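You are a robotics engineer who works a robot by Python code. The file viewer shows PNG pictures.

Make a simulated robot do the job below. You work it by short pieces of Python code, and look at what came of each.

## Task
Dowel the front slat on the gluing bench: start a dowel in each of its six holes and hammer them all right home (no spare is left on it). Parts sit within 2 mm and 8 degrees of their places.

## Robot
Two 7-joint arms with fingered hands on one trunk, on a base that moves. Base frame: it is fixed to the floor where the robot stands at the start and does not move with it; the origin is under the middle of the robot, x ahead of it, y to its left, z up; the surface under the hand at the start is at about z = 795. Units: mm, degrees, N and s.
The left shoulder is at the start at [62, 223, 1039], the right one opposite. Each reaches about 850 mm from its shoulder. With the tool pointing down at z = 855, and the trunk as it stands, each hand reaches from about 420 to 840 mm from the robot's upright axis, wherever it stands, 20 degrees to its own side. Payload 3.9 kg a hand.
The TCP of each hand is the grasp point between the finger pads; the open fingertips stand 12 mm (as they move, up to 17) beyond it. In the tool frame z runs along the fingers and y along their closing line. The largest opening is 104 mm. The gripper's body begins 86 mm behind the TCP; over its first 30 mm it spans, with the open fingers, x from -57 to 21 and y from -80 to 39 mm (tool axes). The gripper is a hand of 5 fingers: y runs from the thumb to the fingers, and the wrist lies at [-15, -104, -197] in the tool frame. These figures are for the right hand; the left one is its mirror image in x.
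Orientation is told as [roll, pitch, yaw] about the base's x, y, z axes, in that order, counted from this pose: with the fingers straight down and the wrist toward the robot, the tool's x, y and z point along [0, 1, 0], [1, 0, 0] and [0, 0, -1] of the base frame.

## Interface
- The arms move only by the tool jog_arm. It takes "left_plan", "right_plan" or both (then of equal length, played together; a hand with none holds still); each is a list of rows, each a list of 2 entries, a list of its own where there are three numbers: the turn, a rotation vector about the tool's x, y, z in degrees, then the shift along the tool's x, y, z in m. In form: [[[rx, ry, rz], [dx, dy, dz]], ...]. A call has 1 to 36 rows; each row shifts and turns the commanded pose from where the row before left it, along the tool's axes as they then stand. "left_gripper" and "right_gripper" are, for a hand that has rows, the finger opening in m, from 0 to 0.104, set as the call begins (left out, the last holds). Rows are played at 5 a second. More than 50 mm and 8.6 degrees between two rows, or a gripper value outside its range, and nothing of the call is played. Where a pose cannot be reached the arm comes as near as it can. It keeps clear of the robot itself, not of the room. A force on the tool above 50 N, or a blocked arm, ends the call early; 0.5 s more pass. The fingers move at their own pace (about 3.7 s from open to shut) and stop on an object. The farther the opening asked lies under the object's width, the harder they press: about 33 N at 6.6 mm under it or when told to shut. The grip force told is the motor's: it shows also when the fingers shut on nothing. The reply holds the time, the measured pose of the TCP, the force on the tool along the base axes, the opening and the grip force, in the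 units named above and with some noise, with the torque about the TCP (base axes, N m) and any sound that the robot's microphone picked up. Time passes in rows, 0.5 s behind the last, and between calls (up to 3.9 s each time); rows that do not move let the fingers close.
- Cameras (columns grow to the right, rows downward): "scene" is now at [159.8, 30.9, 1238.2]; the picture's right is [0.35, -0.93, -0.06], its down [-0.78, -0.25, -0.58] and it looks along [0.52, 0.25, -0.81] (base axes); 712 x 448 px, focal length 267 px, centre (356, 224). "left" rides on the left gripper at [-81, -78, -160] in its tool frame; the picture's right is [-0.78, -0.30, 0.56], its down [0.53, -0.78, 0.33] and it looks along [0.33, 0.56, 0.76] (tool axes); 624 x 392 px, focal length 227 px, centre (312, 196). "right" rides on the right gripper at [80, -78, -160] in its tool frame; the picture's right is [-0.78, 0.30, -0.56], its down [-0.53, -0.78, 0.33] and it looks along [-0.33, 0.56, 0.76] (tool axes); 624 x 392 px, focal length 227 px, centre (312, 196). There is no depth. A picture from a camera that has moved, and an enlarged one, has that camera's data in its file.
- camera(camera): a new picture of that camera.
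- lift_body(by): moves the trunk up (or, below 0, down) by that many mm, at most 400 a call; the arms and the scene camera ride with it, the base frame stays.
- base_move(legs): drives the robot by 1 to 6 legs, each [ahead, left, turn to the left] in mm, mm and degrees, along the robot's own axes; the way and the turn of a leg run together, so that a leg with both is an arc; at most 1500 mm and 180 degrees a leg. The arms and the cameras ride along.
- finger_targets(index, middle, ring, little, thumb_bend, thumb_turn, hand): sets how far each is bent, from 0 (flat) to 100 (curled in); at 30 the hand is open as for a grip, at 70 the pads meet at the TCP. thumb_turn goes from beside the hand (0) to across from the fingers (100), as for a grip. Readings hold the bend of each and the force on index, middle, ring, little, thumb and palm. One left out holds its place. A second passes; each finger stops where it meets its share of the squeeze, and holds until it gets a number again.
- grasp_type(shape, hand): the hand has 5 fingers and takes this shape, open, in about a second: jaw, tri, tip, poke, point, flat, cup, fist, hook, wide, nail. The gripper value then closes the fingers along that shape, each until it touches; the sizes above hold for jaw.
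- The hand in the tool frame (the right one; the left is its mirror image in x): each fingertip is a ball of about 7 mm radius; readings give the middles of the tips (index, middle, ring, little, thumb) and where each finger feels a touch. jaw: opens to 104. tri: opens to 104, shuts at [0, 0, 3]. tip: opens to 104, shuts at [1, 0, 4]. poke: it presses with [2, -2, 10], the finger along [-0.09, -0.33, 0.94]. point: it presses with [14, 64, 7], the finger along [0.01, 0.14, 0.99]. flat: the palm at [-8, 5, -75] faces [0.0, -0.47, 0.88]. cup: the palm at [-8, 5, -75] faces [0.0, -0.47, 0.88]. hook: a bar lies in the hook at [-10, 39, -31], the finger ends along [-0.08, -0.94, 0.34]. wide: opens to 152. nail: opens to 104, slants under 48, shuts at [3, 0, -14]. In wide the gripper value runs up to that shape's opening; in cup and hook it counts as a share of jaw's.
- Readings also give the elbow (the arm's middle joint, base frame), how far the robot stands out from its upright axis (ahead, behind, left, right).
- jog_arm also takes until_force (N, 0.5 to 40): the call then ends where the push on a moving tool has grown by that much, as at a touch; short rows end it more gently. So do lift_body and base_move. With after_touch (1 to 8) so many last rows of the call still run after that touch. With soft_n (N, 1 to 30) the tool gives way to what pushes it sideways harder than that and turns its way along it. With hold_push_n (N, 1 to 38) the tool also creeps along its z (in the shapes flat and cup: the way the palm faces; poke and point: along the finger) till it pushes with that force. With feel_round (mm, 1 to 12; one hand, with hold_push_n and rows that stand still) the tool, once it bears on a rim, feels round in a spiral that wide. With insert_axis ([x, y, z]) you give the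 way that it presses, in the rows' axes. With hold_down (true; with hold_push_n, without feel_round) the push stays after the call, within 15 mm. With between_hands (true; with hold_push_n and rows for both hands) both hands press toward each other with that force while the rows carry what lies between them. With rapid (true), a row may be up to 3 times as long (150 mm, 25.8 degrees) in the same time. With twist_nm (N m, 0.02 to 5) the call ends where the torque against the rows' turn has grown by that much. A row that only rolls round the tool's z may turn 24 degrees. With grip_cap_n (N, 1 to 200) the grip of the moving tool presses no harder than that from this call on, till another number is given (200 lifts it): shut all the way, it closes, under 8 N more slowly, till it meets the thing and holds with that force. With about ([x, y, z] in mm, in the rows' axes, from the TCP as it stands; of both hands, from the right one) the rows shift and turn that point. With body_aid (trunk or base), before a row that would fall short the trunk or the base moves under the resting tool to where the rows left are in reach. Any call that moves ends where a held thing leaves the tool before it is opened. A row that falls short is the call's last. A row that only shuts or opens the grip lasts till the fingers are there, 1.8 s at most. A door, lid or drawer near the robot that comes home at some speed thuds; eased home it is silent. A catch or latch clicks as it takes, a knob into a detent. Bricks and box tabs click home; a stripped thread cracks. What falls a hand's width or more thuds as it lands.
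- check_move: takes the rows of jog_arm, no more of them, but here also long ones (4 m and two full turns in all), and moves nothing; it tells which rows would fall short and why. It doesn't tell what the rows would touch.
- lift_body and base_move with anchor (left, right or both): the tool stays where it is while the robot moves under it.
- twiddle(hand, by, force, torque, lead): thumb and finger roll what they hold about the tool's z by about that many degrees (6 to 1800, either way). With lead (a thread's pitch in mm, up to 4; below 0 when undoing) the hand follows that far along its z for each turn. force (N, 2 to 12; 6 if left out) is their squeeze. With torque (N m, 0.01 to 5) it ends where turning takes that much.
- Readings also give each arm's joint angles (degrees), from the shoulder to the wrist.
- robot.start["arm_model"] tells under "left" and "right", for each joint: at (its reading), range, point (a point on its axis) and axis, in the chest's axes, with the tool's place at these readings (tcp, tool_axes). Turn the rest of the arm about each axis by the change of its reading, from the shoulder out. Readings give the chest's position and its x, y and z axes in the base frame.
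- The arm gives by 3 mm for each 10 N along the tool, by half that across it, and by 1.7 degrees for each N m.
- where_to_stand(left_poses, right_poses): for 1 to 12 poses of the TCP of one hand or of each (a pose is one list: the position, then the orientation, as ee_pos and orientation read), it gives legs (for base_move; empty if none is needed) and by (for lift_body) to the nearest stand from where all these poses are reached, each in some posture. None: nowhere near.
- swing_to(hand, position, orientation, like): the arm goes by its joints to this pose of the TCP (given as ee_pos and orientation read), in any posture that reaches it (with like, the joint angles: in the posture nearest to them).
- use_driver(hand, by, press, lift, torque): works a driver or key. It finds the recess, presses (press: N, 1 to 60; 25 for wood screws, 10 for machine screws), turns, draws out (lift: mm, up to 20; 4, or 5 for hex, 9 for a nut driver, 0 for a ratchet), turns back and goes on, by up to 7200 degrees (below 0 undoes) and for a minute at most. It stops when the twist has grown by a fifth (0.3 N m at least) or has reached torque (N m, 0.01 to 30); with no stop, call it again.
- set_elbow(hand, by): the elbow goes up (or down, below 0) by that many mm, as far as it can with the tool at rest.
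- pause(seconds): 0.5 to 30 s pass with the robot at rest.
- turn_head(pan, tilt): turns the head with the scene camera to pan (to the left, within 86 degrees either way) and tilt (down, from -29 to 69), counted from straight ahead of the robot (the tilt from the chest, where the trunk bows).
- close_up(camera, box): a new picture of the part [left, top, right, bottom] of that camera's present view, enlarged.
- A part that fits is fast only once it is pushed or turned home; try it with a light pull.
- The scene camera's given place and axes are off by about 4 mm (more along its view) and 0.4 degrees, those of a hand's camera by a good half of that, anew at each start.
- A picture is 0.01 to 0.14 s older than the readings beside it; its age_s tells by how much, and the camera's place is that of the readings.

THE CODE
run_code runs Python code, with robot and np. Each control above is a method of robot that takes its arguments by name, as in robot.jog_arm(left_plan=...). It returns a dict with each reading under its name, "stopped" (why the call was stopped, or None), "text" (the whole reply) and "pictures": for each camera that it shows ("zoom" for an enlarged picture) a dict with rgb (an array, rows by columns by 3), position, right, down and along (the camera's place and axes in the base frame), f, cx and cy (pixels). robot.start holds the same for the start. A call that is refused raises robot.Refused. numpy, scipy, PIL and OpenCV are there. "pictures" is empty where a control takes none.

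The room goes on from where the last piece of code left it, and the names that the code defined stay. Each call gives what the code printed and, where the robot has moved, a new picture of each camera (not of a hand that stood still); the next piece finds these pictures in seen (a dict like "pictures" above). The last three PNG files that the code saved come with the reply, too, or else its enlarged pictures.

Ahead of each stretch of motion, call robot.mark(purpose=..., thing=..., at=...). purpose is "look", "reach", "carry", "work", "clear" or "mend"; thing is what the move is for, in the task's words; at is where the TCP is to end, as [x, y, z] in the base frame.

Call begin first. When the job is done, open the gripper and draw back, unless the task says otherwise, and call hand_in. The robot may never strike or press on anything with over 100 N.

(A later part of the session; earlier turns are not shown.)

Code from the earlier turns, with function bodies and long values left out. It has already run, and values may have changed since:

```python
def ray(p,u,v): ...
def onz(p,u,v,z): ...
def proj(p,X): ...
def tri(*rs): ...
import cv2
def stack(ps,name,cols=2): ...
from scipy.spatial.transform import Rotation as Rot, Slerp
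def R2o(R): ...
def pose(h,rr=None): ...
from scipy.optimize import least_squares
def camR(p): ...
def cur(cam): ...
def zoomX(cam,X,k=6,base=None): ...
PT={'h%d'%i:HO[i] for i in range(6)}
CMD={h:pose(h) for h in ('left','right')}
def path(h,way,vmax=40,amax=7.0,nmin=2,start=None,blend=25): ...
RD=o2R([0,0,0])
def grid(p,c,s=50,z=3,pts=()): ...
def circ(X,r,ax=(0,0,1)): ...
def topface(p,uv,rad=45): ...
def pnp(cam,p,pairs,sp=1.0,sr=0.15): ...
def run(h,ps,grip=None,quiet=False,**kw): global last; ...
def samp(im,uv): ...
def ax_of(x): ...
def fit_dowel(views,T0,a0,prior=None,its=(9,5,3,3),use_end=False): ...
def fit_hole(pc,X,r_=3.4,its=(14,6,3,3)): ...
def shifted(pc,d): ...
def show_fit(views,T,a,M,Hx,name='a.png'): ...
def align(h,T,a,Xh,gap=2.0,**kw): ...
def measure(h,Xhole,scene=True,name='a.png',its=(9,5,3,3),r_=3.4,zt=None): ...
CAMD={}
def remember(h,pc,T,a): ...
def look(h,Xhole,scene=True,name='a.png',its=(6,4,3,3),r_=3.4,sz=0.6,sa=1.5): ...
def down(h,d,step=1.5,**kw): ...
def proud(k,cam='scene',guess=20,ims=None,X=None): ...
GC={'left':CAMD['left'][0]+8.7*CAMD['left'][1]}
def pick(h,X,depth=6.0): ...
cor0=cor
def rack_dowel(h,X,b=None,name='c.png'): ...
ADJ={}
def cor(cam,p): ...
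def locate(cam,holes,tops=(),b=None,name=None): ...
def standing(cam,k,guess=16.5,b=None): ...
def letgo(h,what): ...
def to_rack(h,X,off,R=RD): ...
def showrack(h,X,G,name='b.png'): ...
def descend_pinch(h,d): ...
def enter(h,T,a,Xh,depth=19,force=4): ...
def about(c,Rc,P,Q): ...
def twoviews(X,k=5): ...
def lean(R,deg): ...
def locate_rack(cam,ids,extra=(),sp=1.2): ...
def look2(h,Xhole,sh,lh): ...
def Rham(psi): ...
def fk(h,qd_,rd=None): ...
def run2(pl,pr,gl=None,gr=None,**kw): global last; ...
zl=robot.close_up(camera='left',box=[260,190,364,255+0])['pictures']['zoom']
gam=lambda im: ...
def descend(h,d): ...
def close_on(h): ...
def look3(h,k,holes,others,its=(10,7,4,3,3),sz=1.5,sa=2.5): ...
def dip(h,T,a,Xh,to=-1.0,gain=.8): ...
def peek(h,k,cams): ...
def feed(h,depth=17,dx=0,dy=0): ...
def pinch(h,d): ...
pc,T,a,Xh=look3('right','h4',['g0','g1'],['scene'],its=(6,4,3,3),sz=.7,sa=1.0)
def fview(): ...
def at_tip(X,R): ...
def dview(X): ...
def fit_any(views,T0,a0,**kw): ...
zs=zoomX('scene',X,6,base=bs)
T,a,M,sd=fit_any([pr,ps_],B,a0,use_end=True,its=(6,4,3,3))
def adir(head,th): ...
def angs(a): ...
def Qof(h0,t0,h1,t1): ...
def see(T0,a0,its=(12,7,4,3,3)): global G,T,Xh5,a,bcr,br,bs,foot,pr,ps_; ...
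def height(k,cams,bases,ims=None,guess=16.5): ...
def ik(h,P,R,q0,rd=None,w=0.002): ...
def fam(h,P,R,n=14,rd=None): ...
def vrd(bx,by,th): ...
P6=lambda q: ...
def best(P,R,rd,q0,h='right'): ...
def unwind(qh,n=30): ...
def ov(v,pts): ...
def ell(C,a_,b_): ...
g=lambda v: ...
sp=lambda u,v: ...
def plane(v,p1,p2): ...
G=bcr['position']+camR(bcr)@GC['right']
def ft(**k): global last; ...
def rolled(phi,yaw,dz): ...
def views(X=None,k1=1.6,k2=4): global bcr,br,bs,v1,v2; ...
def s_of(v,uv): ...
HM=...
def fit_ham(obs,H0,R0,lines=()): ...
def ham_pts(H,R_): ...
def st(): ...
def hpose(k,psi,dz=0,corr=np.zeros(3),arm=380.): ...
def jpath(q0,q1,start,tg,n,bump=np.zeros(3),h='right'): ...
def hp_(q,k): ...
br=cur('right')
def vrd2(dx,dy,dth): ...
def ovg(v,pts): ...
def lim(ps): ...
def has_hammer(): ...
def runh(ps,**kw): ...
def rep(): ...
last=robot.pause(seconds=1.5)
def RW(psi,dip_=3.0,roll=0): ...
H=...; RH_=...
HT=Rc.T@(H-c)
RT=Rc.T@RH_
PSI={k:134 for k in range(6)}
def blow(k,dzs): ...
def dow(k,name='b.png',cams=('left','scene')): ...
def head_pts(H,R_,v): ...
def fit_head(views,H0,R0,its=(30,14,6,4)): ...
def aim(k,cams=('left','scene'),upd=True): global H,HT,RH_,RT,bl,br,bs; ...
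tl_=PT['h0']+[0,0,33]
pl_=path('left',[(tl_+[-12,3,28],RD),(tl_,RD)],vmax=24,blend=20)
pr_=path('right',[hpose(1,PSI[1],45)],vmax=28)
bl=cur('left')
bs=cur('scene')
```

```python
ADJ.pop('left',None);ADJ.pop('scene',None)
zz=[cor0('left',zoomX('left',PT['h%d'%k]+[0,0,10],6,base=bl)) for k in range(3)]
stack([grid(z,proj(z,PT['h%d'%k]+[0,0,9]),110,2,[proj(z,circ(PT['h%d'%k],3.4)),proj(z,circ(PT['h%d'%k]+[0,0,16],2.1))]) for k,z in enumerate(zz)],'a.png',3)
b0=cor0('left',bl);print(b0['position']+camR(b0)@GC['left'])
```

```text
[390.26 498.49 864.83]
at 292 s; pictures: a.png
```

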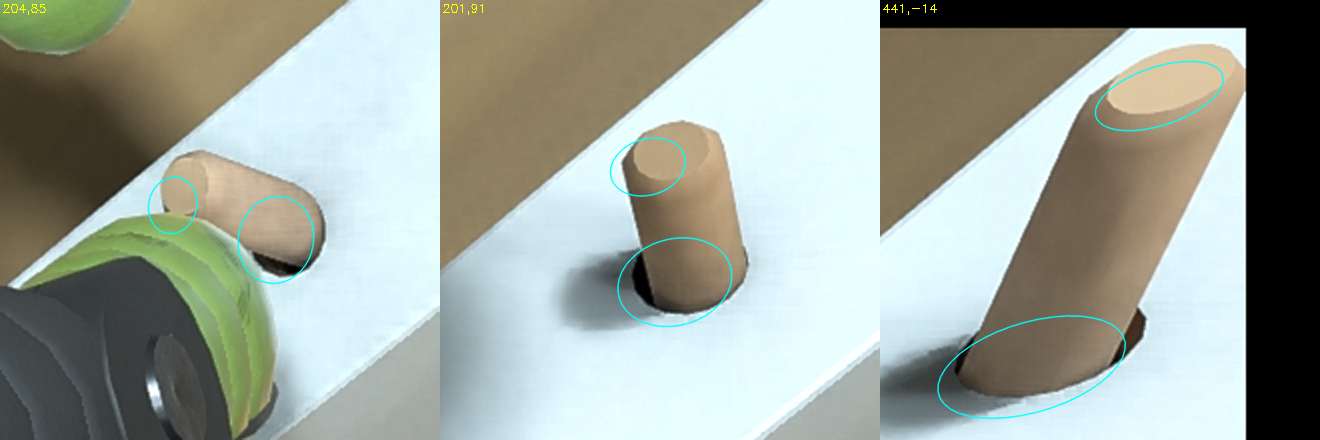

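```python
pairs=[(z,proj(z,PT['h%d'%k])+np.array(d)/2,PT['h%d'%k]) for k,(z,d) in enumerate(zip(zz,((12,-8),(15,-13),(19,-21))))]
x,r_=pnp('left',bl,pairs);ADJ['left']=(bl['position'].copy(),x);b0=cor('left',bl);print(x,r_)
G=b0['position']+camR(b0)@GC['left']
z=cor('left',zoomX('left',PT['h0']+[0,0,10],6,base=bl));uv,n=topface(z,proj(z,PT['h0']+[.7,0,16]));top=onz(z,*uv,850);print('G',G,'top',top,n)
d=np.array([top[0],top[1],846.5])-G;print(d)
c,Rc=CMD['left']
run('left',[(c,Rc)]+[(c+[d[0]*min(1,2.2*s),d[1]*min(1,2.2*s),d[2]*s],Rc) for s in (.15,.4,.65,.85,1)],until_force=3)
bl=cur('left');bs=cur('scene')
zz=[cor0('left',zoomX('left',PT['h%d'%k]+[0,0,10],6,base=bl)) for k in range(2)]
b0=cor0('left',bl);G=b0['position']+camR(b0)@GC['left'];print(G)
zs=cor0('scene',zoomX('scene',PT['h0']+[0,0,15],6,base=bs))
stack([grid(z,proj(z,PT['h%d'%k]+[0,0,9]),110,2,[proj(z,circ(PT['h%d'%k],3.4)),proj(z,circ(PT['h%d'%k]+[0,0,16],2.1)),proj(z,G)]) for k,z in ((0,zz[0]),(1,zz[1]),(0,zs))],'a.png',3)
```

```text
[-0.17  1.06  0.01  0.01 -0.02  0.08] [ 0.07 -0.08 -0.35  0.12  0.15  0.04]
G [390.14 499.64 864.9 ] top [387.5  501.94 850.  ] 197
[ -2.63   2.29 -18.4 ]
t 293.7 stopped: None
ee_pos [385.2, 503.3, 850.4] | orientation [0.2, 0.0, 0.1] | ft_force [0.5, -0.1, -0.4] | moment [0.0, -0.02, 0.02] | gripper_width 15.6 | finger_force 0.1 | finger forces [0.0, 0.0, 0.0, 0.0, 0.0, 0.0] | fingertips [[-0.4, 13.9, 4.3], [8.8, -3.9, -47.7], [25.4, -7.0, -55.7], [36.0, -7.7, -62.3], [0.8, -15.4, 1.6]] | joint angles [76.4, 74.6, -60.3, 108.9, 81.1, -61.4, 8.0]
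  + right_touch : [[6.2, -5.2, -64.2], None, [-22.3, -6.8, -65.3], [-47.0, 10.4, -72.1], [6.2, -15.5, -74.3]]
  + left joints allow a turn about the tool's z of : [170.0, -160.0]
[386.53 503.08 846.12]
at 294 s; pictures: scene, left, a.png
```

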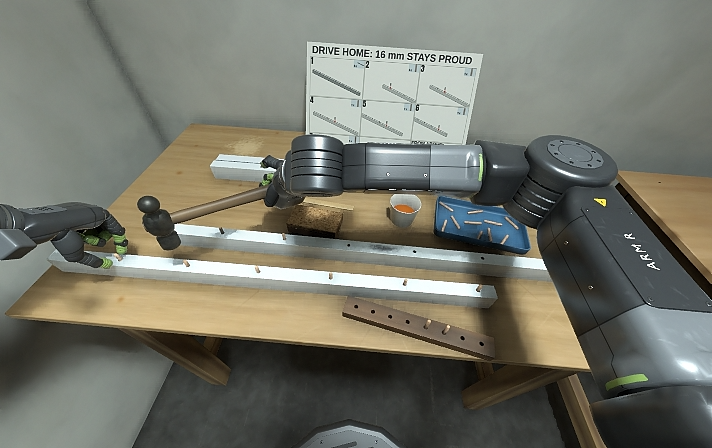

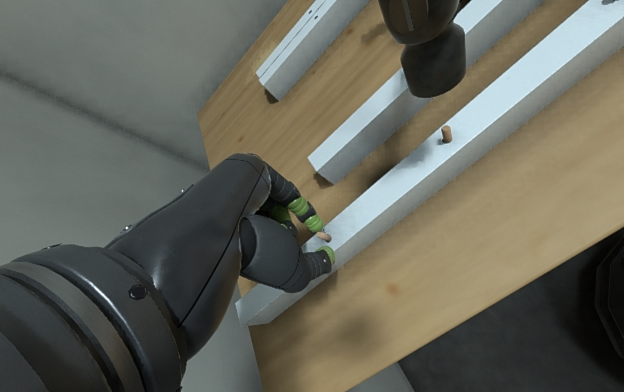

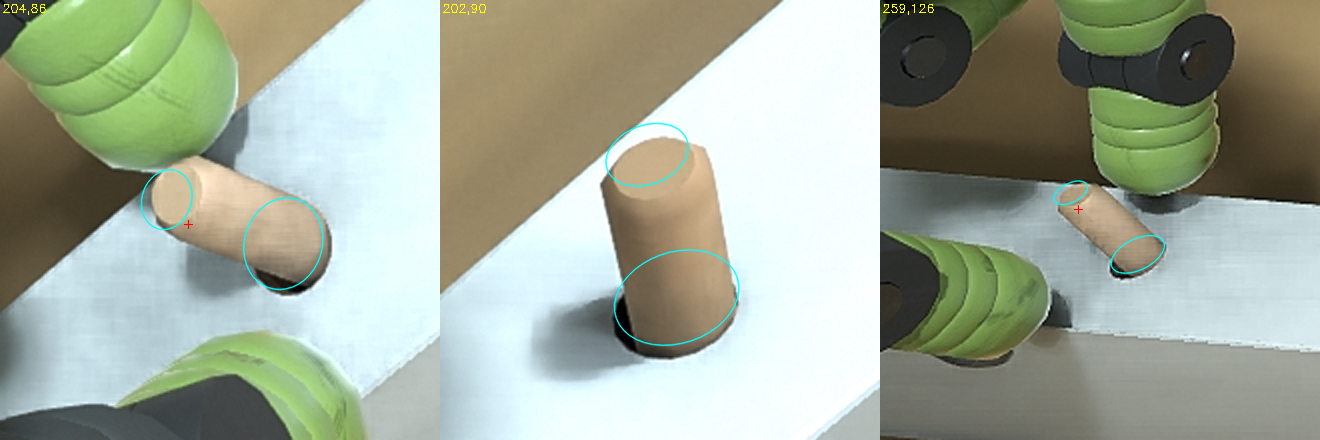

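```python
c,Rc=CMD['left']
run('left',[(c,Rc)]+[(c+[0.3,-1.2,-1.3],Rc)]*7,grip=0,grip_cap_n=5)
print(last.get('left_touch'),last.get('left_mean force'))
def snap():
    global bl,bs
    bl=cur('left');bs=cur('scene')
    zl=cor0('left',zoomX('left',PT['h0']+[0,0,10],6,base=bl));zs=cor0('scene',zoomX('scene',PT['h0']+[0,0,5],6,base=bs))
    return [grid(z,proj(z,PT['h0']+[0,0,4]),110,3,[proj(z,circ(PT['h0'],3.4)),proj(z,circ(PT['h0']+[0,0,16],2.1))]) for z in (zl,zs)]
ims=snap();f=last['left_finger forces']
if f[0]>2.5 and f[4]>2.5:
    c,Rc=CMD['left']
    robot.mark(purpose='work',thing='light pull on the first dowel',at=[float(v) for v in c+[0,0,3.5]])
    run('left',[(c,Rc)]+[(c+[0,0,z],Rc) for z in (.8,1.7,2.6,3.5,3.5,3.5,3.5)],until_force=1.8);print(last.get('left_touch'),last.get('left_mean force'))
    ims+=snap()
stack(ims,'a.png',2)
```

```text
t 295.6 stopped: None
ee_pos [385.7, 503.4, 848.2] | orientation [0.2, -0.1, 0.2] | ft_force [-0.1, 0.7, 0.1] | moment [-0.01, 0.03, -0.03] | gripper_width 0.0 | finger_force 4.9 | finger forces [5.9, 0.1, 0.0, 0.0, 5.2, 0.0] | fingertips [[-0.9, 7.1, 5.3], [8.3, -2.7, -56.2], [25.1, -6.5, -62.9], [36.0, -6.4, -67.4], [-1.0, -8.5, 3.0]] | joint angles [76.2, 74.6, -60.4, 109.2, 80.8, -61.1, 8.3]
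  + left_mean force : [0.78, 0.26, 0.57]
  + left_touch : [[-2.4, 1.9, 4.7], None, None, None, [-1.9, -4.1, 2.6]]
  + right_mean force : [0.09, 0.07, -4.18]
  + right_touch : [[6.0, -4.9, -64.0], None, [-21.8, -6.6, -64.8], [-47.1, 10.5, -71.7], [5.1, -15.5, -74.0]]
  + left joints allow a turn about the tool's z of : [170.0, -160.0]
[[-2.4, 1.9, 4.7], None, None, None, [-1.9, -4.1, 2.6]] [0.78, 0.26, 0.57]
t 297.2 stopped: None
ee_pos [385.3, 503.0, 850.5] | orientation [0.2, -0.1, 0.1] | ft_force [0.6, 0.1, -0.8] | moment [0.0, 0.0, 0.0] | gripper_width 0.0 | finger_force 4.6 | finger forces [5.9, 0.0, 0.1, 0.0, 5.2, 0.0] | fingertips [[-0.9, 7.1, 5.3], [7.6, -1.9, -56.3], [25.1, -6.5, -62.9], [37.7, -6.0, -68.2], [-1.0, -8.5, 3.0]] | joint angles [76.4, 74.6, -60.2, 109.1, 81.0, -61.5, 8.2]
  + left_mean force : [0.56, 0.09, -0.53]
  + left_touch : [[-2.1, 2.2, 5.4], None, None, None, [-1.3, -4.6, 2.9]]
  + right_mean force : [0.06, -0.27, -4.08]
  + right_touch : [[6.1, -4.7, -63.8], None, [-22.2, -7.4, -64.5], [-47.4, 10.3, -71.8], [5.4, -15.2, -74.4]]
  + left joints allow a turn about the tool's z of : [170.0, -160.0]
[[-2.1, 2.2, 5.4], None, None, None, [-1.3, -4.6, 2.9]] [0.56, 0.09, -0.53]
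at 297 s; pictures: scene, left, a.png
```

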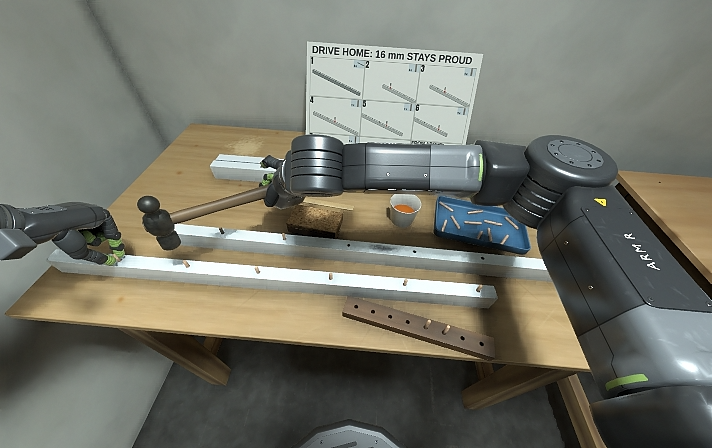

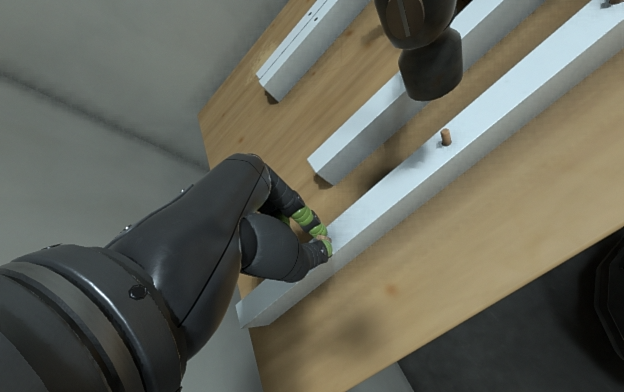

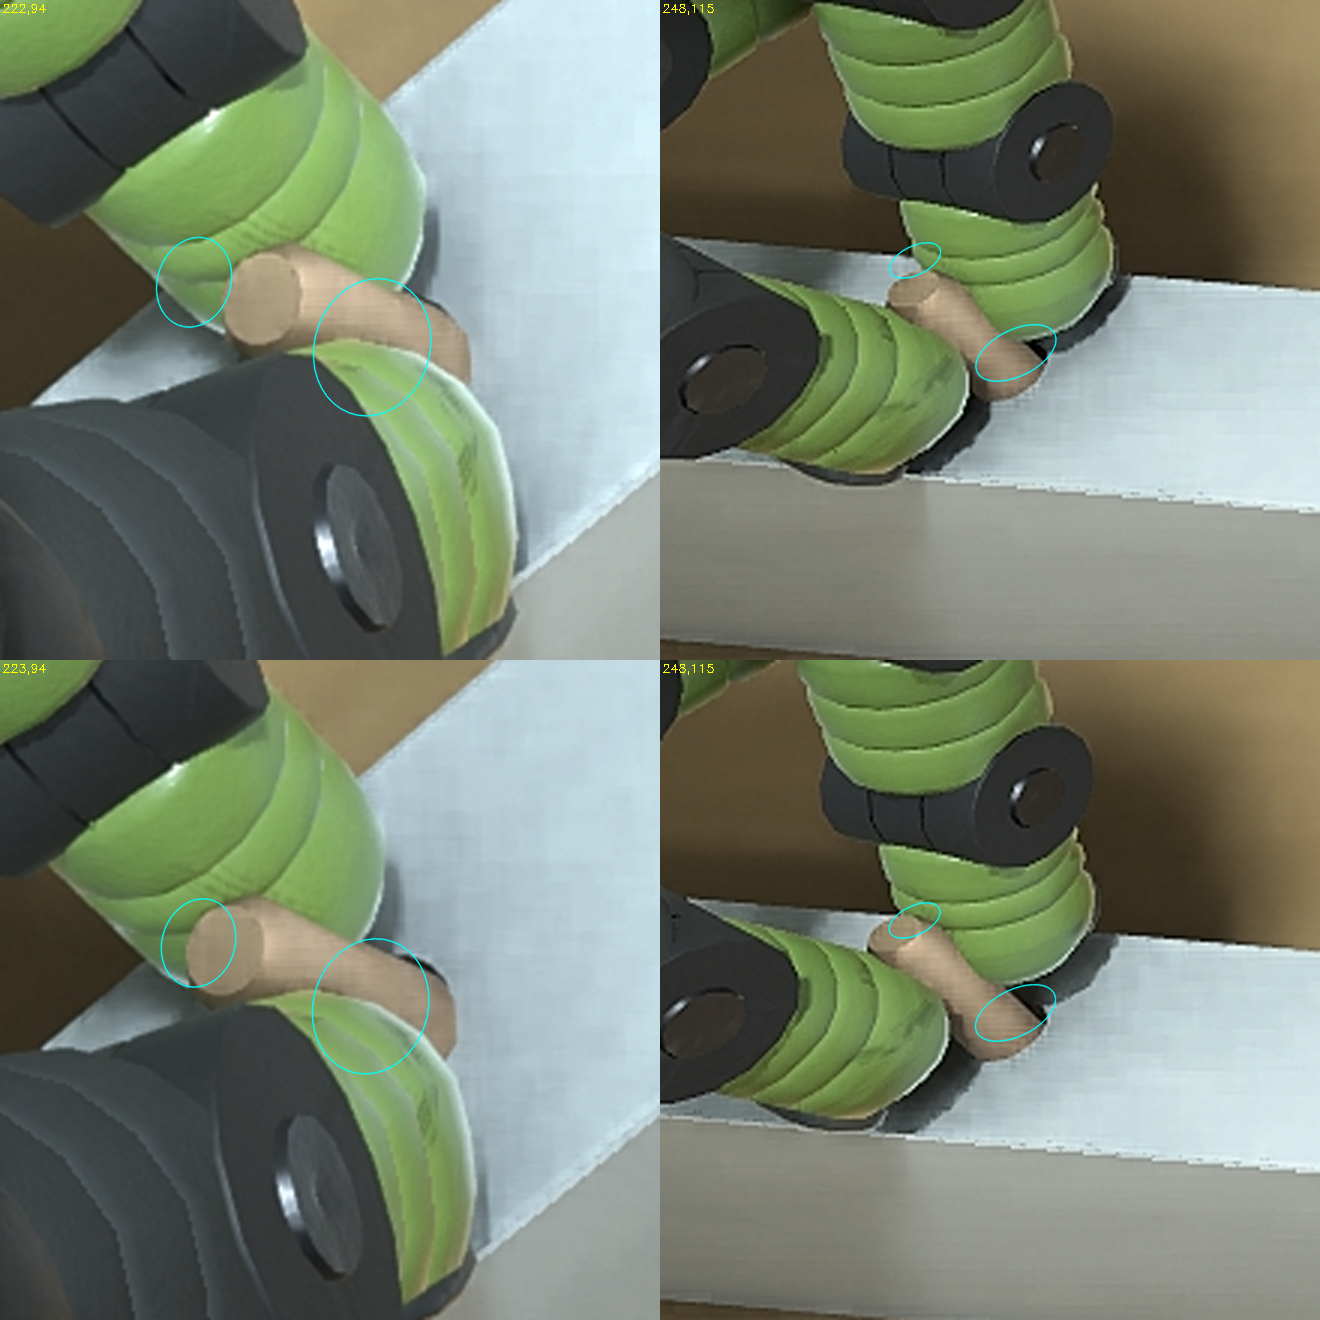

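```python
c,Rc=CMD['left']
robot.mark(purpose='work',thing='first dowel, lift it and start it again',at=[float(v) for v in c+[2,0,14]])
run('left',[(c,Rc)]+[(c+[min(2,z),0,z],Rc) for z in (1.5,4,7,10,13,15.5,17.5,18.5,18.5,18.5,18.5)],until_force=2.5);print(last.get('left_touch'),last.get('left_mean force'))
def snap(dz=14):
    global bl,bs
    bl=cur('left');bs=cur('scene')
    zl=cor0('left',zoomX('left',PT['h0']+[0,0,dz],6,base=bl));zs=cor0('scene',zoomX('scene',PT['h0']+[0,0,dz],6,base=bs))
    return [grid(z,proj(z,PT['h0']+[0,0,dz]),110,3,[proj(z,circ(PT['h0'],3.4))]+[proj(z,circ(PT['h0']+[0,0,q],2.1)) for q in (16,26,36)]) for z in (zl,zs)]
stack(snap(18),'a.png',2)
```

```text
t 299.6 stopped: None
ee_pos [387.9, 503.5, 870.1] | orientation [0.2, 0.0, 0.2] | ft_force [-0.5, -0.4, 0.1] | moment [0.0, 0.02, -0.02] | gripper_width 0.0 | finger_force 4.9 | finger forces [5.3, 0.0, 0.0, 0.0, 5.3, 0.0] | fingertips [[-0.9, 7.1, 5.3], [7.6, -1.9, -56.3], [25.1, -5.0, -63.6], [37.7, -6.0, -68.2], [-1.0, -8.5, 3.0]] | joint angles [78.5, 73.8, -58.8, 108.6, 82.2, -64.7, 8.1]
  + left_mean force : [-0.21, 0.03, 0.16]
  + left_touch : [[-2.2, 1.4, 4.9], None, None, None, [-1.6, -4.2, 4.3]]
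  + right_mean force : [0.18, 0.06, -4.18]
  + right_touch : [[6.0, -4.0, -64.6], None, [-22.1, -6.2, -65.2], [-47.0, 10.1, -71.2], [5.4, -16.4, -73.2]]
  + left joints allow a turn about the tool's z of : [170.0, -170.0]
[[-2.2, 1.4, 4.9], None, None, None, [-1.6, -4.2, 4.3]] [-0.21, 0.03, 0.16]
at 300 s; pictures: scene, left, a.png
```

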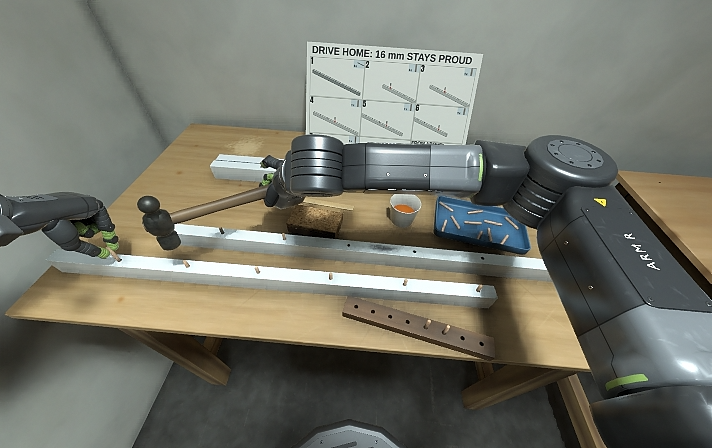

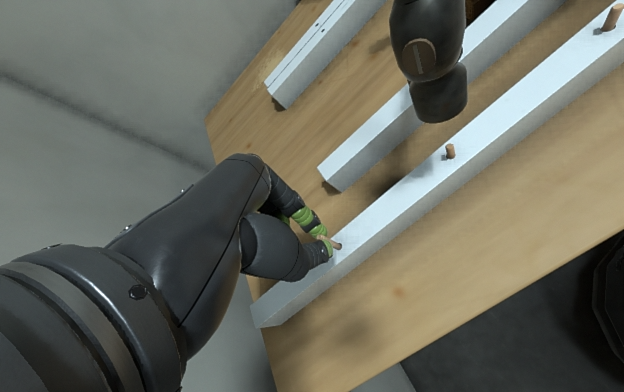

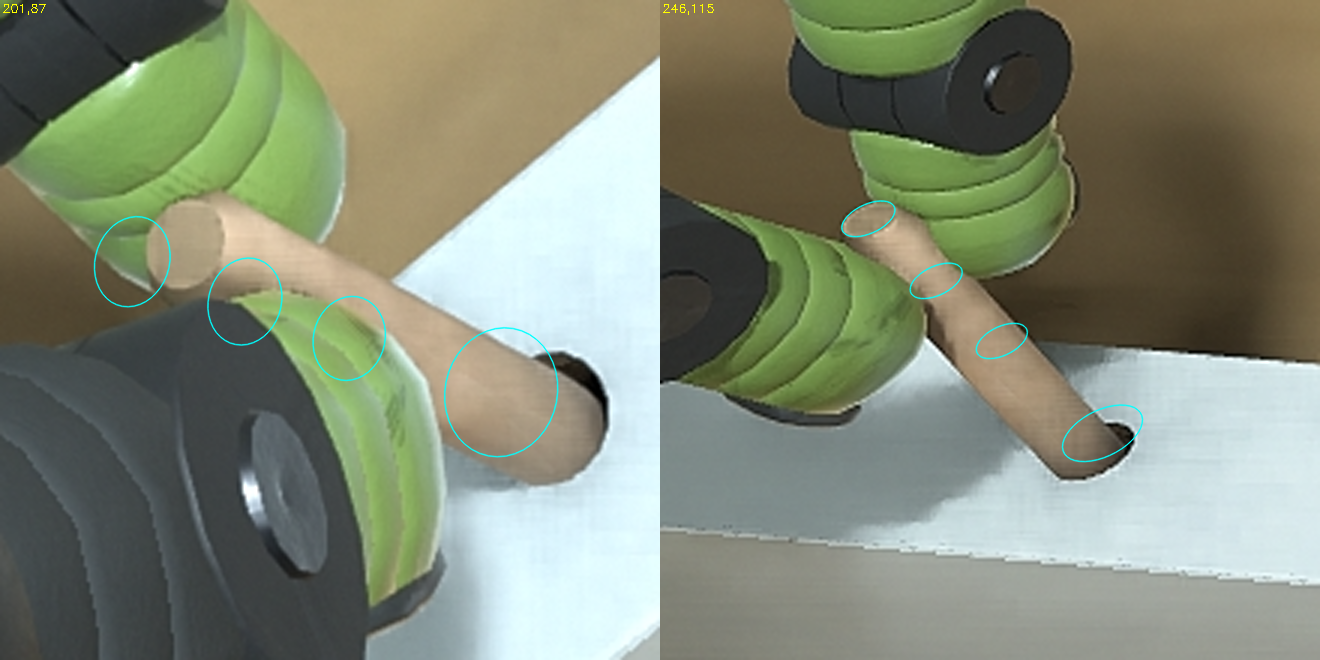

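```python
c,Rc=CMD['left']
zs_=[1,2,3,3,3,4.2,5.4,6.6,7.8,9,10.2,11.4,12.6,13.8,15,16,17,18,19,20,20.8,21.6,22.4,23.2,24]
run('left',[(c,Rc)]+[(c+[-0.6*min(1,z/5),0,-z],Rc) for z in zs_],until_force=2.0,grip_cap_n=7);print(last.get('left_touch'),last.get('left_mean force'))
stack(snap(12),'a.png',2)
```

```text
t 305.2 stopped: stopped in row 25 (left hand): the force on the tool changed by as much as was asked; the commanded pose now lies on the row's line, as far along as the tool got
ee_pos [386.3, 503.7, 847.9] | orientation [0.2, 0.0, 0.1] | ft_force [0.0, 0.0, -0.7] | moment [0.01, 0.02, -0.04] | gripper_width 0.0 | finger_force 7.0 | finger forces [7.4, 0.0, 0.0, 0.0, 7.0, 0.0] | fingertips [[-0.7, 5.9, 4.5], [7.8, -2.7, -57.9], [24.8, -4.9, -65.4], [37.0, -5.7, -70.3], [-1.0, -8.5, 3.0]] | joint angles [75.7, 74.3, -59.7, 108.8, 80.7, -61.4, 8.1]
  + left_touch : [[-2.1, 2.2, 5.3], None, None, None, [-2.1, -4.0, 2.8]]
  + right_touch : [[5.9, -5.1, -63.9], None, [-21.9, -7.1, -65.1], [-46.9, 10.5, -72.4], [5.9, -16.1, -73.8]]
  + left joints allow a turn about the tool's z of : [170.0, -160.0]
  + stopped in row 25 (left hand) : the force on the tool changed by as much as was asked; the commanded pose now lies on the row's line, as far along as the tool got
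[[-2.1, 2.2, 5.3], None, None, None, [-2.1, -4.0, 2.8]] None
at 305 s; pictures: scene, left, a.png
```

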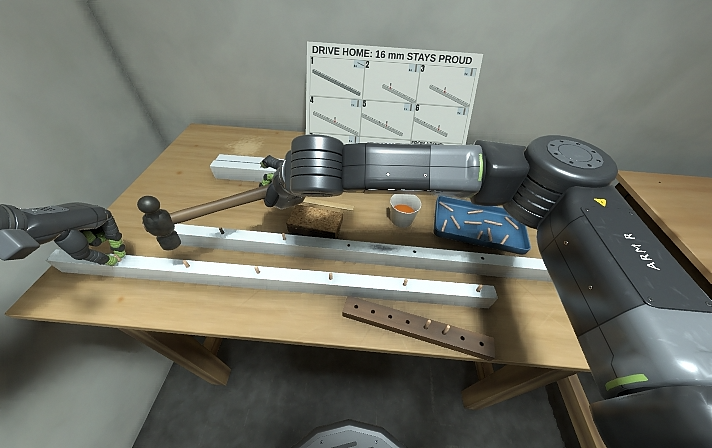

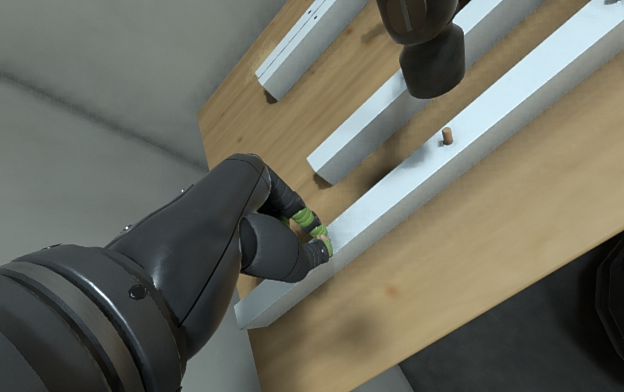

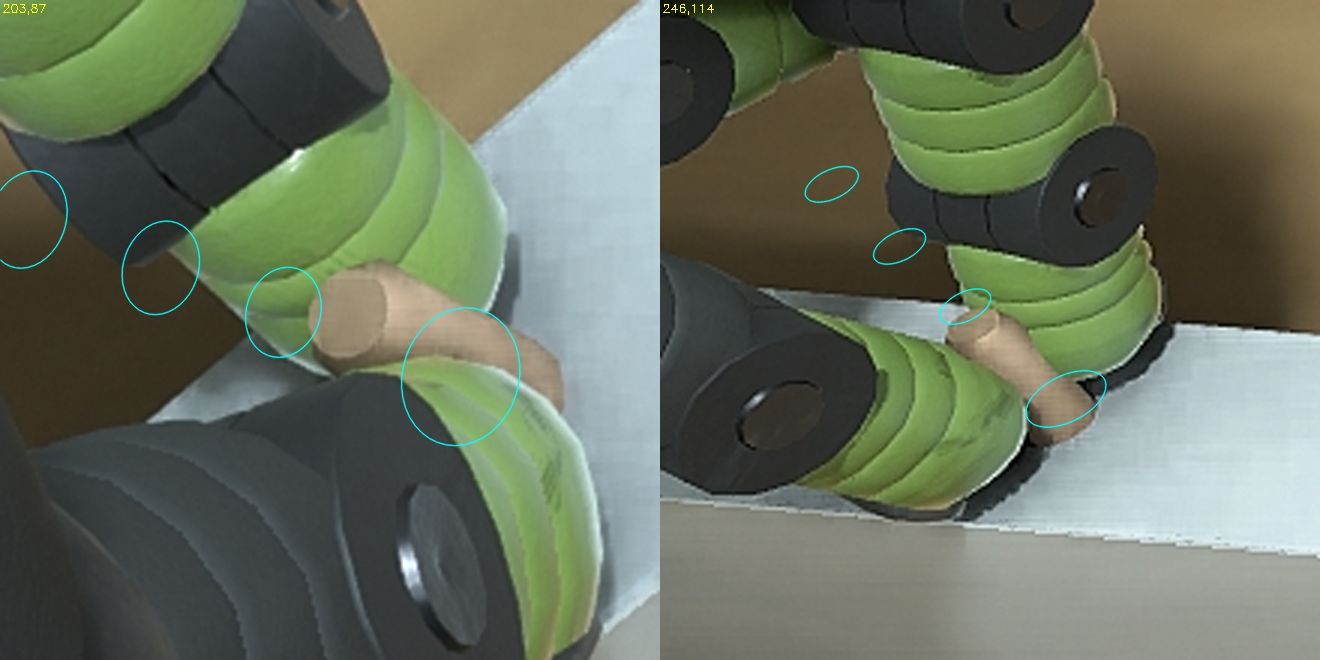

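```python
c,Rc=CMD['left']
run('left',[(c,Rc)]+[(c+[0,0,z],Rc) for z in (2,6,11,16,21,26,30,32)],until_force=2.5);print(last.get('left_touch'))
stack(snap(24),'b.png',2)
zl=cor0('left',zoomX('left',PT['h0']+[0,0,22],6,base=bl));zs=cor0('scene',zoomX('scene',PT['h0']+[0,0,22],6,base=bs))
def lk(T0):
    global zl,zs,T,a,Xh,bl,bs
    bl=cur('left');bs=cur('scene')
    zl=cor0('left',zoomX('left',PT['h0']+[0,0,20],6,base=bl));zs=cor0('scene',zoomX('scene',PT['h0']+[0,0,20],6,base=bs))
    Xl,n1,_=fit_hole(zl,PT['h0']+[-1.7,-1.5,0],its=(14,8,4,3));Xs,n2,_=fit_hole(zs,PT['h0']+[-1.7,-.3,0],its=(8,5,3,3));print(Xl,n1,Xs,n2)
    vv=[shifted(zl,Xs-Xl),zs];Xh=Xs;b0=cor0('left',bl);T0=b0['position']+camR(b0)@GC['left']+(Xs-Xl)+[0,-1,5];a0=np.array([0,0,-1.])
    T,a,M,sd=fit_dowel(vv,T0,a0,prior=lambda T,a:np.array([*((T-T0)/2),*((a-a0)*40/3)]),its=(12,7,4,3,3),use_end=True)
    print('top',T,'end-hole',T+40*a-Xh,'lean',np.degrees(a[:2]));show_fit(vv,T,a,M,Xh)
lk(None)
```

```text
t 307.2 stopped: None
ee_pos [386.5, 502.3, 878.4] | orientation [0.2, 0.0, 0.1] | ft_force [0.0, -0.5, 0.0] | moment [0.0, -0.02, -0.03] | gripper_width 0.0 | finger_force 6.9 | finger forces [7.5, 0.0, 0.1, 0.0, 7.3, 0.0] | fingertips [[-1.8, 5.4, 3.8], [7.6, -1.6, -57.5], [25.3, -3.5, -65.9], [37.0, -5.7, -70.3], [0.3, -10.3, 2.6]] | joint angles [78.9, 73.7, -57.4, 108.5, 82.9, -66.4, 8.1]
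  + left_touch : [[-2.7, 0.6, 3.9], None, None, None, [-1.8, -5.7, 4.0]]
  + right_touch : [[6.0, -4.6, -63.5], None, [-22.2, -7.5, -65.2], [-46.8, 8.9, -72.4], [5.9, -15.7, -73.3]]
  + left joints allow a turn about the tool's z of : [170.0, -170.0]
[[-2.7, 0.6, 3.9], None, None, None, [-1.8, -5.7, 4.0]]
[385.47 501.13 833.96] 29 [385.07 501.24 833.96] 40
top [383.61 498.47 882.12] end-hole [-1.91 -2.77  8.16] lean [-0.65 -0.  ]
at 307 s; pictures: scene, left, b.png, a.png
```

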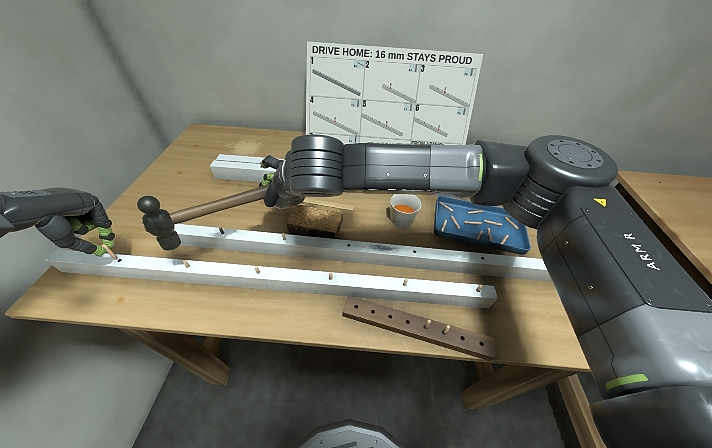

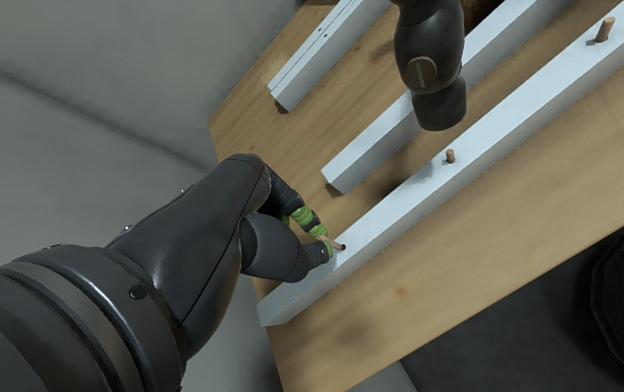

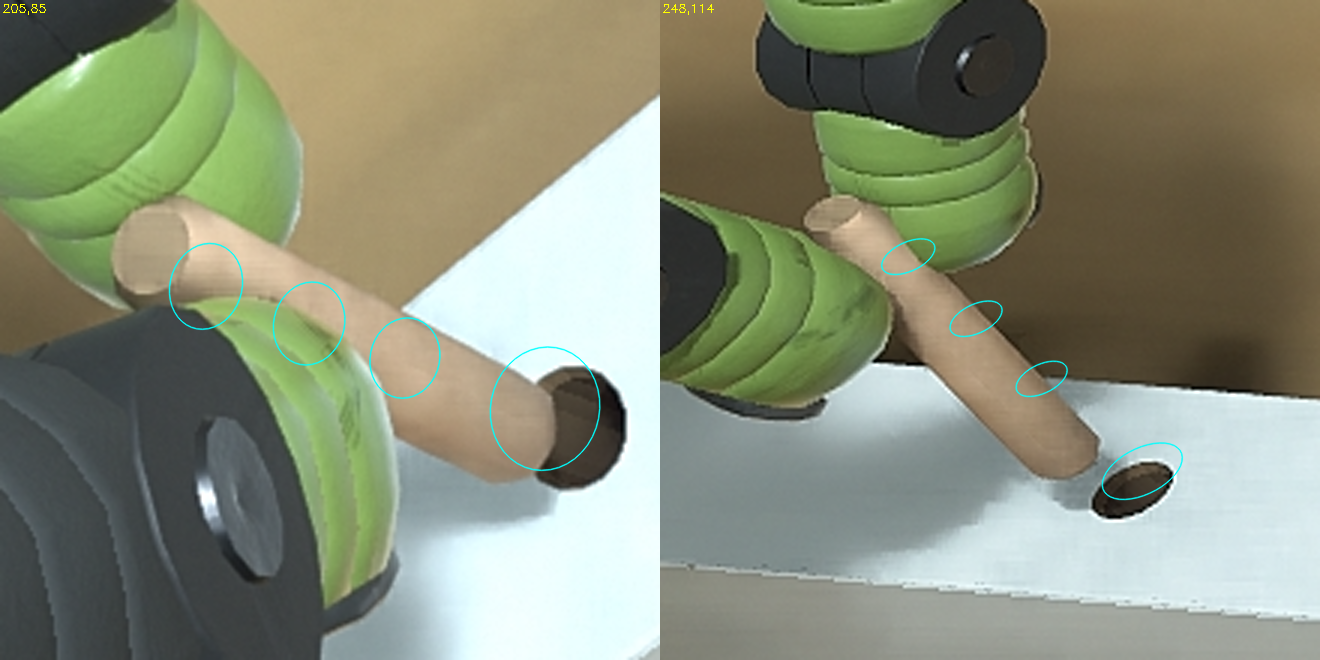

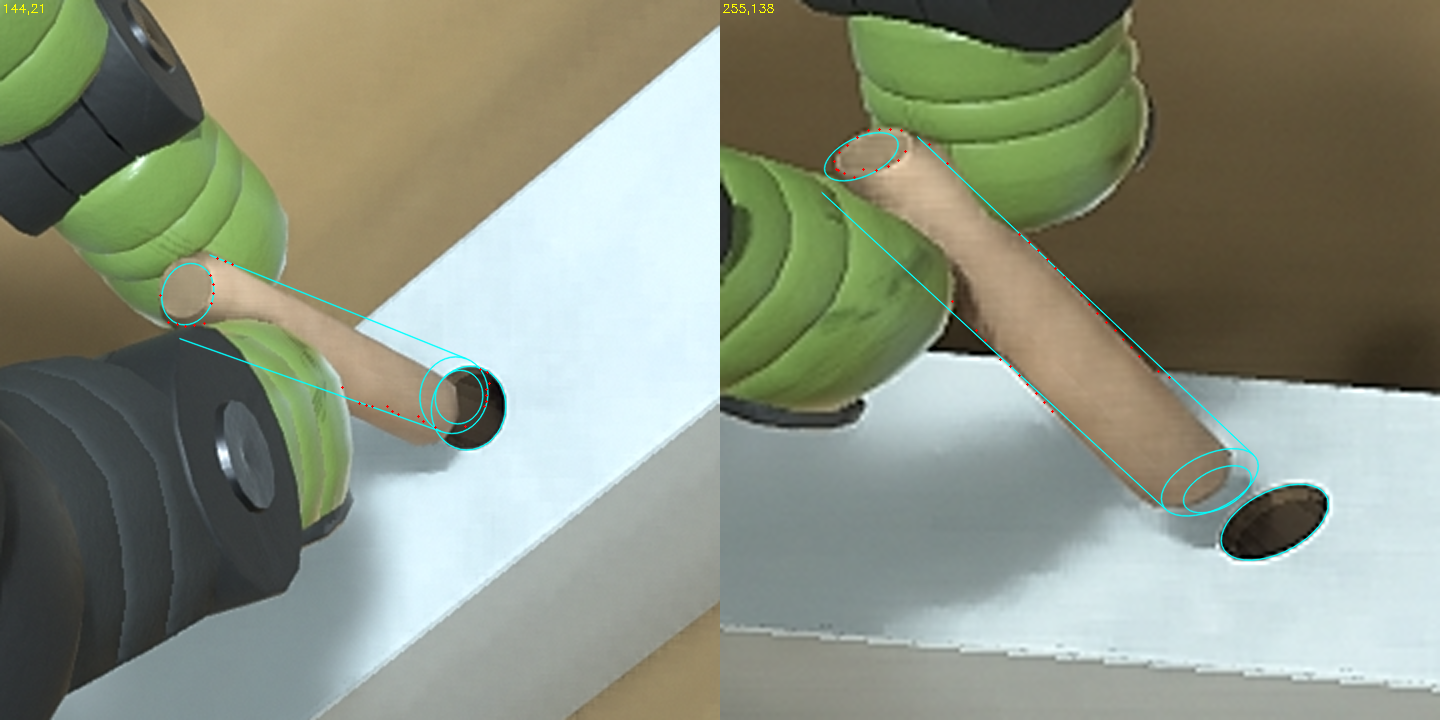

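```python
Xl=fit_hole(zl,PT['h0']+[-1.7,-1.5,0],its=(14,8,4,3))[0];vv=[shifted(zl,Xh-Xl),zs]
Tt,r1=tri(ray(vv[0],238,167),ray(zs,292,176.5));Bb,r2=tri(ray(vv[0],356,225),ray(zs,371.5,256.5));print(Tt,r1,Bb,r2,np.linalg.norm(Tt-Bb))
b0=cor0('left',bl);print('G',b0['position']+camR(b0)@GC['left']+(Xh-Xl))
a0=(Bb-Tt)/np.linalg.norm(Bb-Tt)
T,a,M,sd=fit_dowel(vv,Tt,a0,its=(6,4,3,3),use_end=True)
print('top',T,'end-hole',T+40*a-Xh,'lean',np.degrees(a[:2]),sd);show_fit(vv,T,a,M,Xh)
```

```text
[383.95 498.58 881.81] [np.float64(0.1), np.float64(0.1)] [383.65 501.54 842.27] [np.float64(0.0), np.float64(0.0)] 39.64864344396556
G [387.11 500.97 876.32]
top [384.24 498.88 881.34] end-hole [-1.48  0.28  7.47] lean [-0.94  3.78] [0.09 0.1  0.14 0.11 0.11]
at 307 s; pictures: a.png
```

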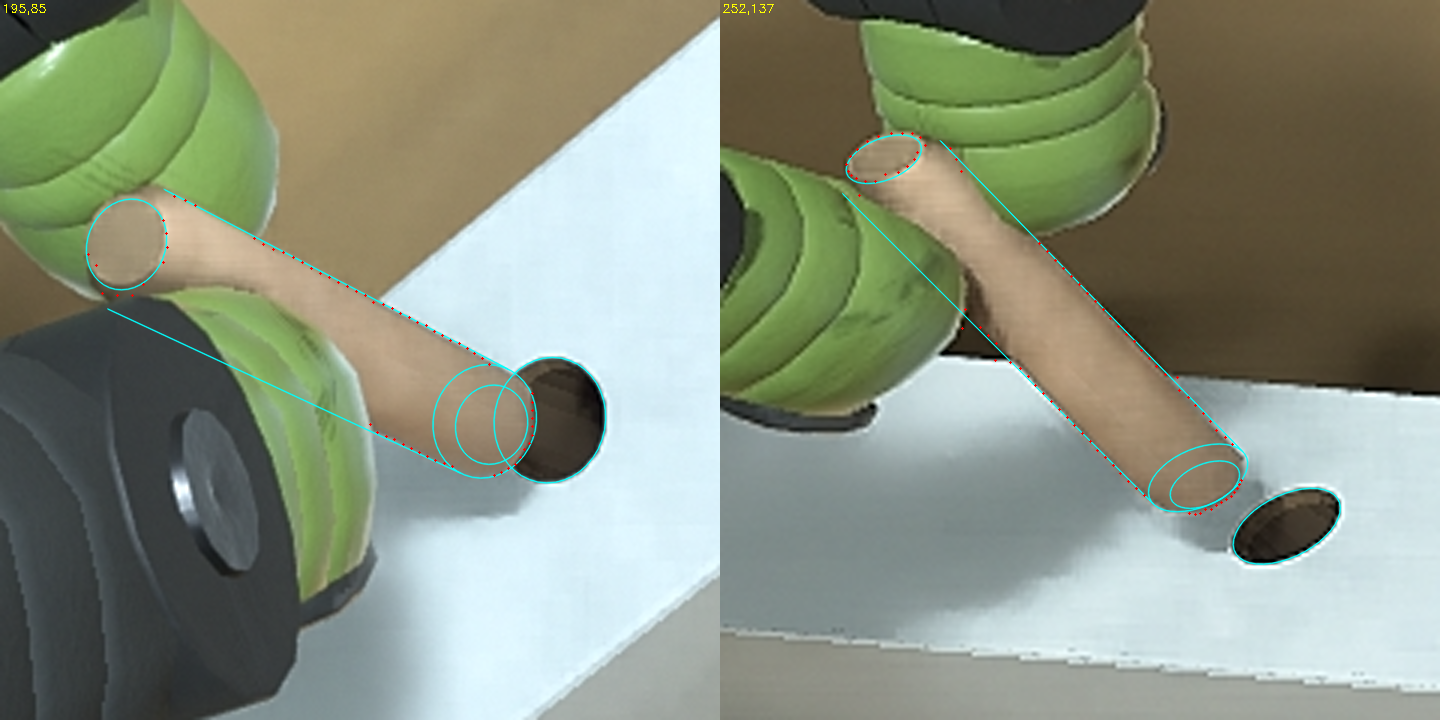

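```python
def lk(dz,a0=None):
    global zl,zs,T,a,Xh,bl,bs,vv
    bl=cur('left');bs=cur('scene')
    zl=cor0('left',zoomX('left',PT['h0']+[0,0,20],6,base=bl));zs=cor0('scene',zoomX('scene',PT['h0']+[0,0,20],6,base=bs))
    Xl,n1,_=fit_hole(zl,Xh,its=(14,8,4,3));Xs,n2,_=fit_hole(zs,Xh,its=(8,5,3,3));print(Xl,n1,Xs,n2)
    vv=[shifted(zl,Xh-Xl),shifted(zs,Xh-Xs)]
    T0=vv[0]['position']+camR(zl)@CAMD['left'][0];a0=camR(zl)@CAMD['left'][1]
    T,a,M,sd=fit_dowel(vv,T0,a0,prior=lambda T,a:np.array([*((T-T0)/1),*((a-a0)*40/1.5)]),its=(7,4,3,3),use_end=True)
    print('top',T,'end-hole',T+40*a-Xh,'lean',np.degrees(a[:2]));show_fit(vv,T,a,M,Xh)
remember('left',vv[0],T,a)
align('left',T,a,Xh,gap=3.0,vmax=3)
lk(0)
```

```text
t 308.0 stopped: None
ee_pos [388.3, 506.3, 875.2] | orientation [-3.6, -0.9, 0.2] | ft_force [-0.1, -1.5, -1.0] | moment [-0.02, 0.0, -0.01] | gripper_width 0.0 | finger_force 7.0 | finger forces [7.4, 0.0, 0.0, 0.1, 7.3, 0.0] | fingertips [[-1.8, 5.4, 3.8], [7.6, -1.6, -57.5], [25.3, -3.5, -65.9], [37.0, -5.7, -70.3], [0.3, -10.3, 2.6]] | joint angles [77.4, 74.1, -57.0, 106.1, 86.9, -64.1, 5.7]
  + left_touch : [[-2.6, 1.0, 3.7], None, None, None, [-1.7, -4.9, 4.3]]
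  + right_touch : [[5.6, -4.8, -64.2], None, [-22.5, -6.3, -65.1], [-47.0, 9.7, -71.8], [5.4, -16.5, -74.5]]
  + left joints allow a turn about the tool's z of : [160.0, -170.0]
[384.46 501.19 833.96] 28 [385.09 501.2  833.96] 36
top [385.66 501.88 877.98] end-hole [0.35 0.84 4.01] lean [-0.35  0.29]
at 308 s; pictures: scene, left, a.png
```

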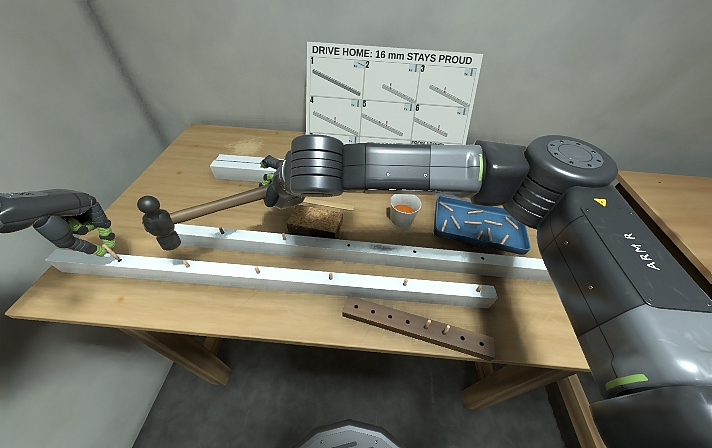

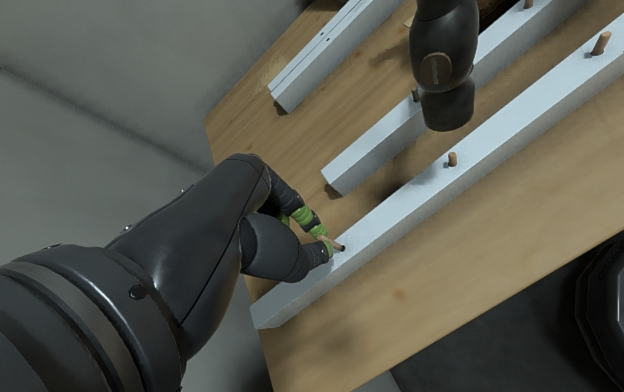

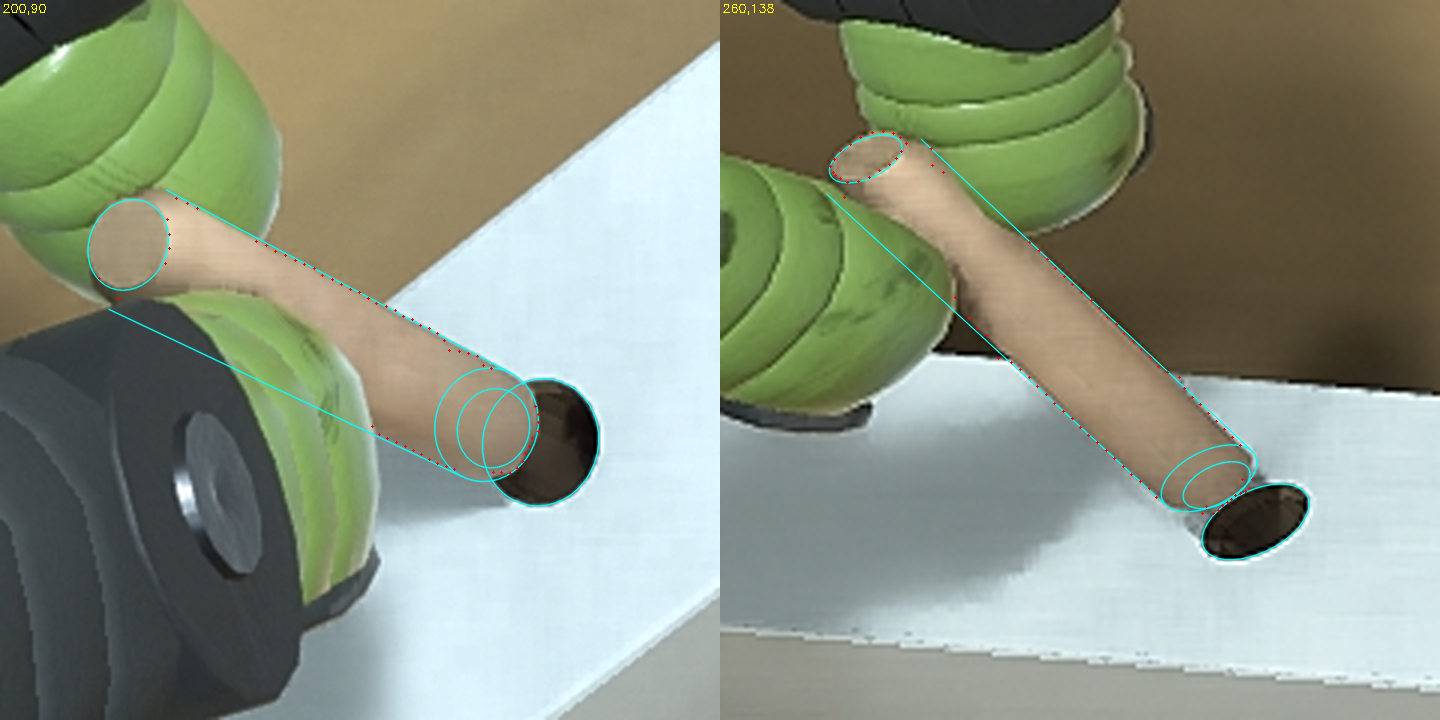

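```python
robot.mark(purpose='carry',thing='start the first dowel in its hole',at=[float(v) for v in CMD['left'][0]-[0,0,10]])
dip('left',T,a,Xh,to=-6.0,gain=1.3)
lk(0)
```

```text
t 309.9 stopped: None
ee_pos [386.0, 503.4, 866.2] | orientation [-3.5, -0.7, 0.3] | ft_force [-0.6, 0.1, 0.2] | moment [-0.02, 0.03, 0.0] | gripper_width 0.0 | finger_force 6.6 | finger forces [7.5, 0.0, 0.1, 0.0, 7.3, 0.0] | fingertips [[-1.8, 5.4, 3.8], [7.6, -1.6, -57.5], [25.3, -3.5, -65.9], [37.0, -5.7, -70.3], [0.3, -10.3, 2.6]] | joint angles [76.2, 74.4, -57.4, 106.7, 86.2, -62.6, 6.0]
  + left_touch : [[-1.8, 1.6, 4.6], None, None, None, [-2.4, -5.5, 3.4]]
  + right_touch : [[6.5, -5.2, -63.5], None, [-22.7, -6.7, -64.8], [-46.5, 10.0, -72.1], [6.6, -16.2, -74.0]]
  + left joints allow a turn about the tool's z of : [160.0, -170.0]
[385.57 501.08 833.96] 11 [385.01 501.05 833.96] 26
top [385.38 500.81 868.61] end-hole [ 0.02 -0.45 -5.36] lean [-0.42 -0.03]
at 310 s; pictures: scene, left, a.png
```

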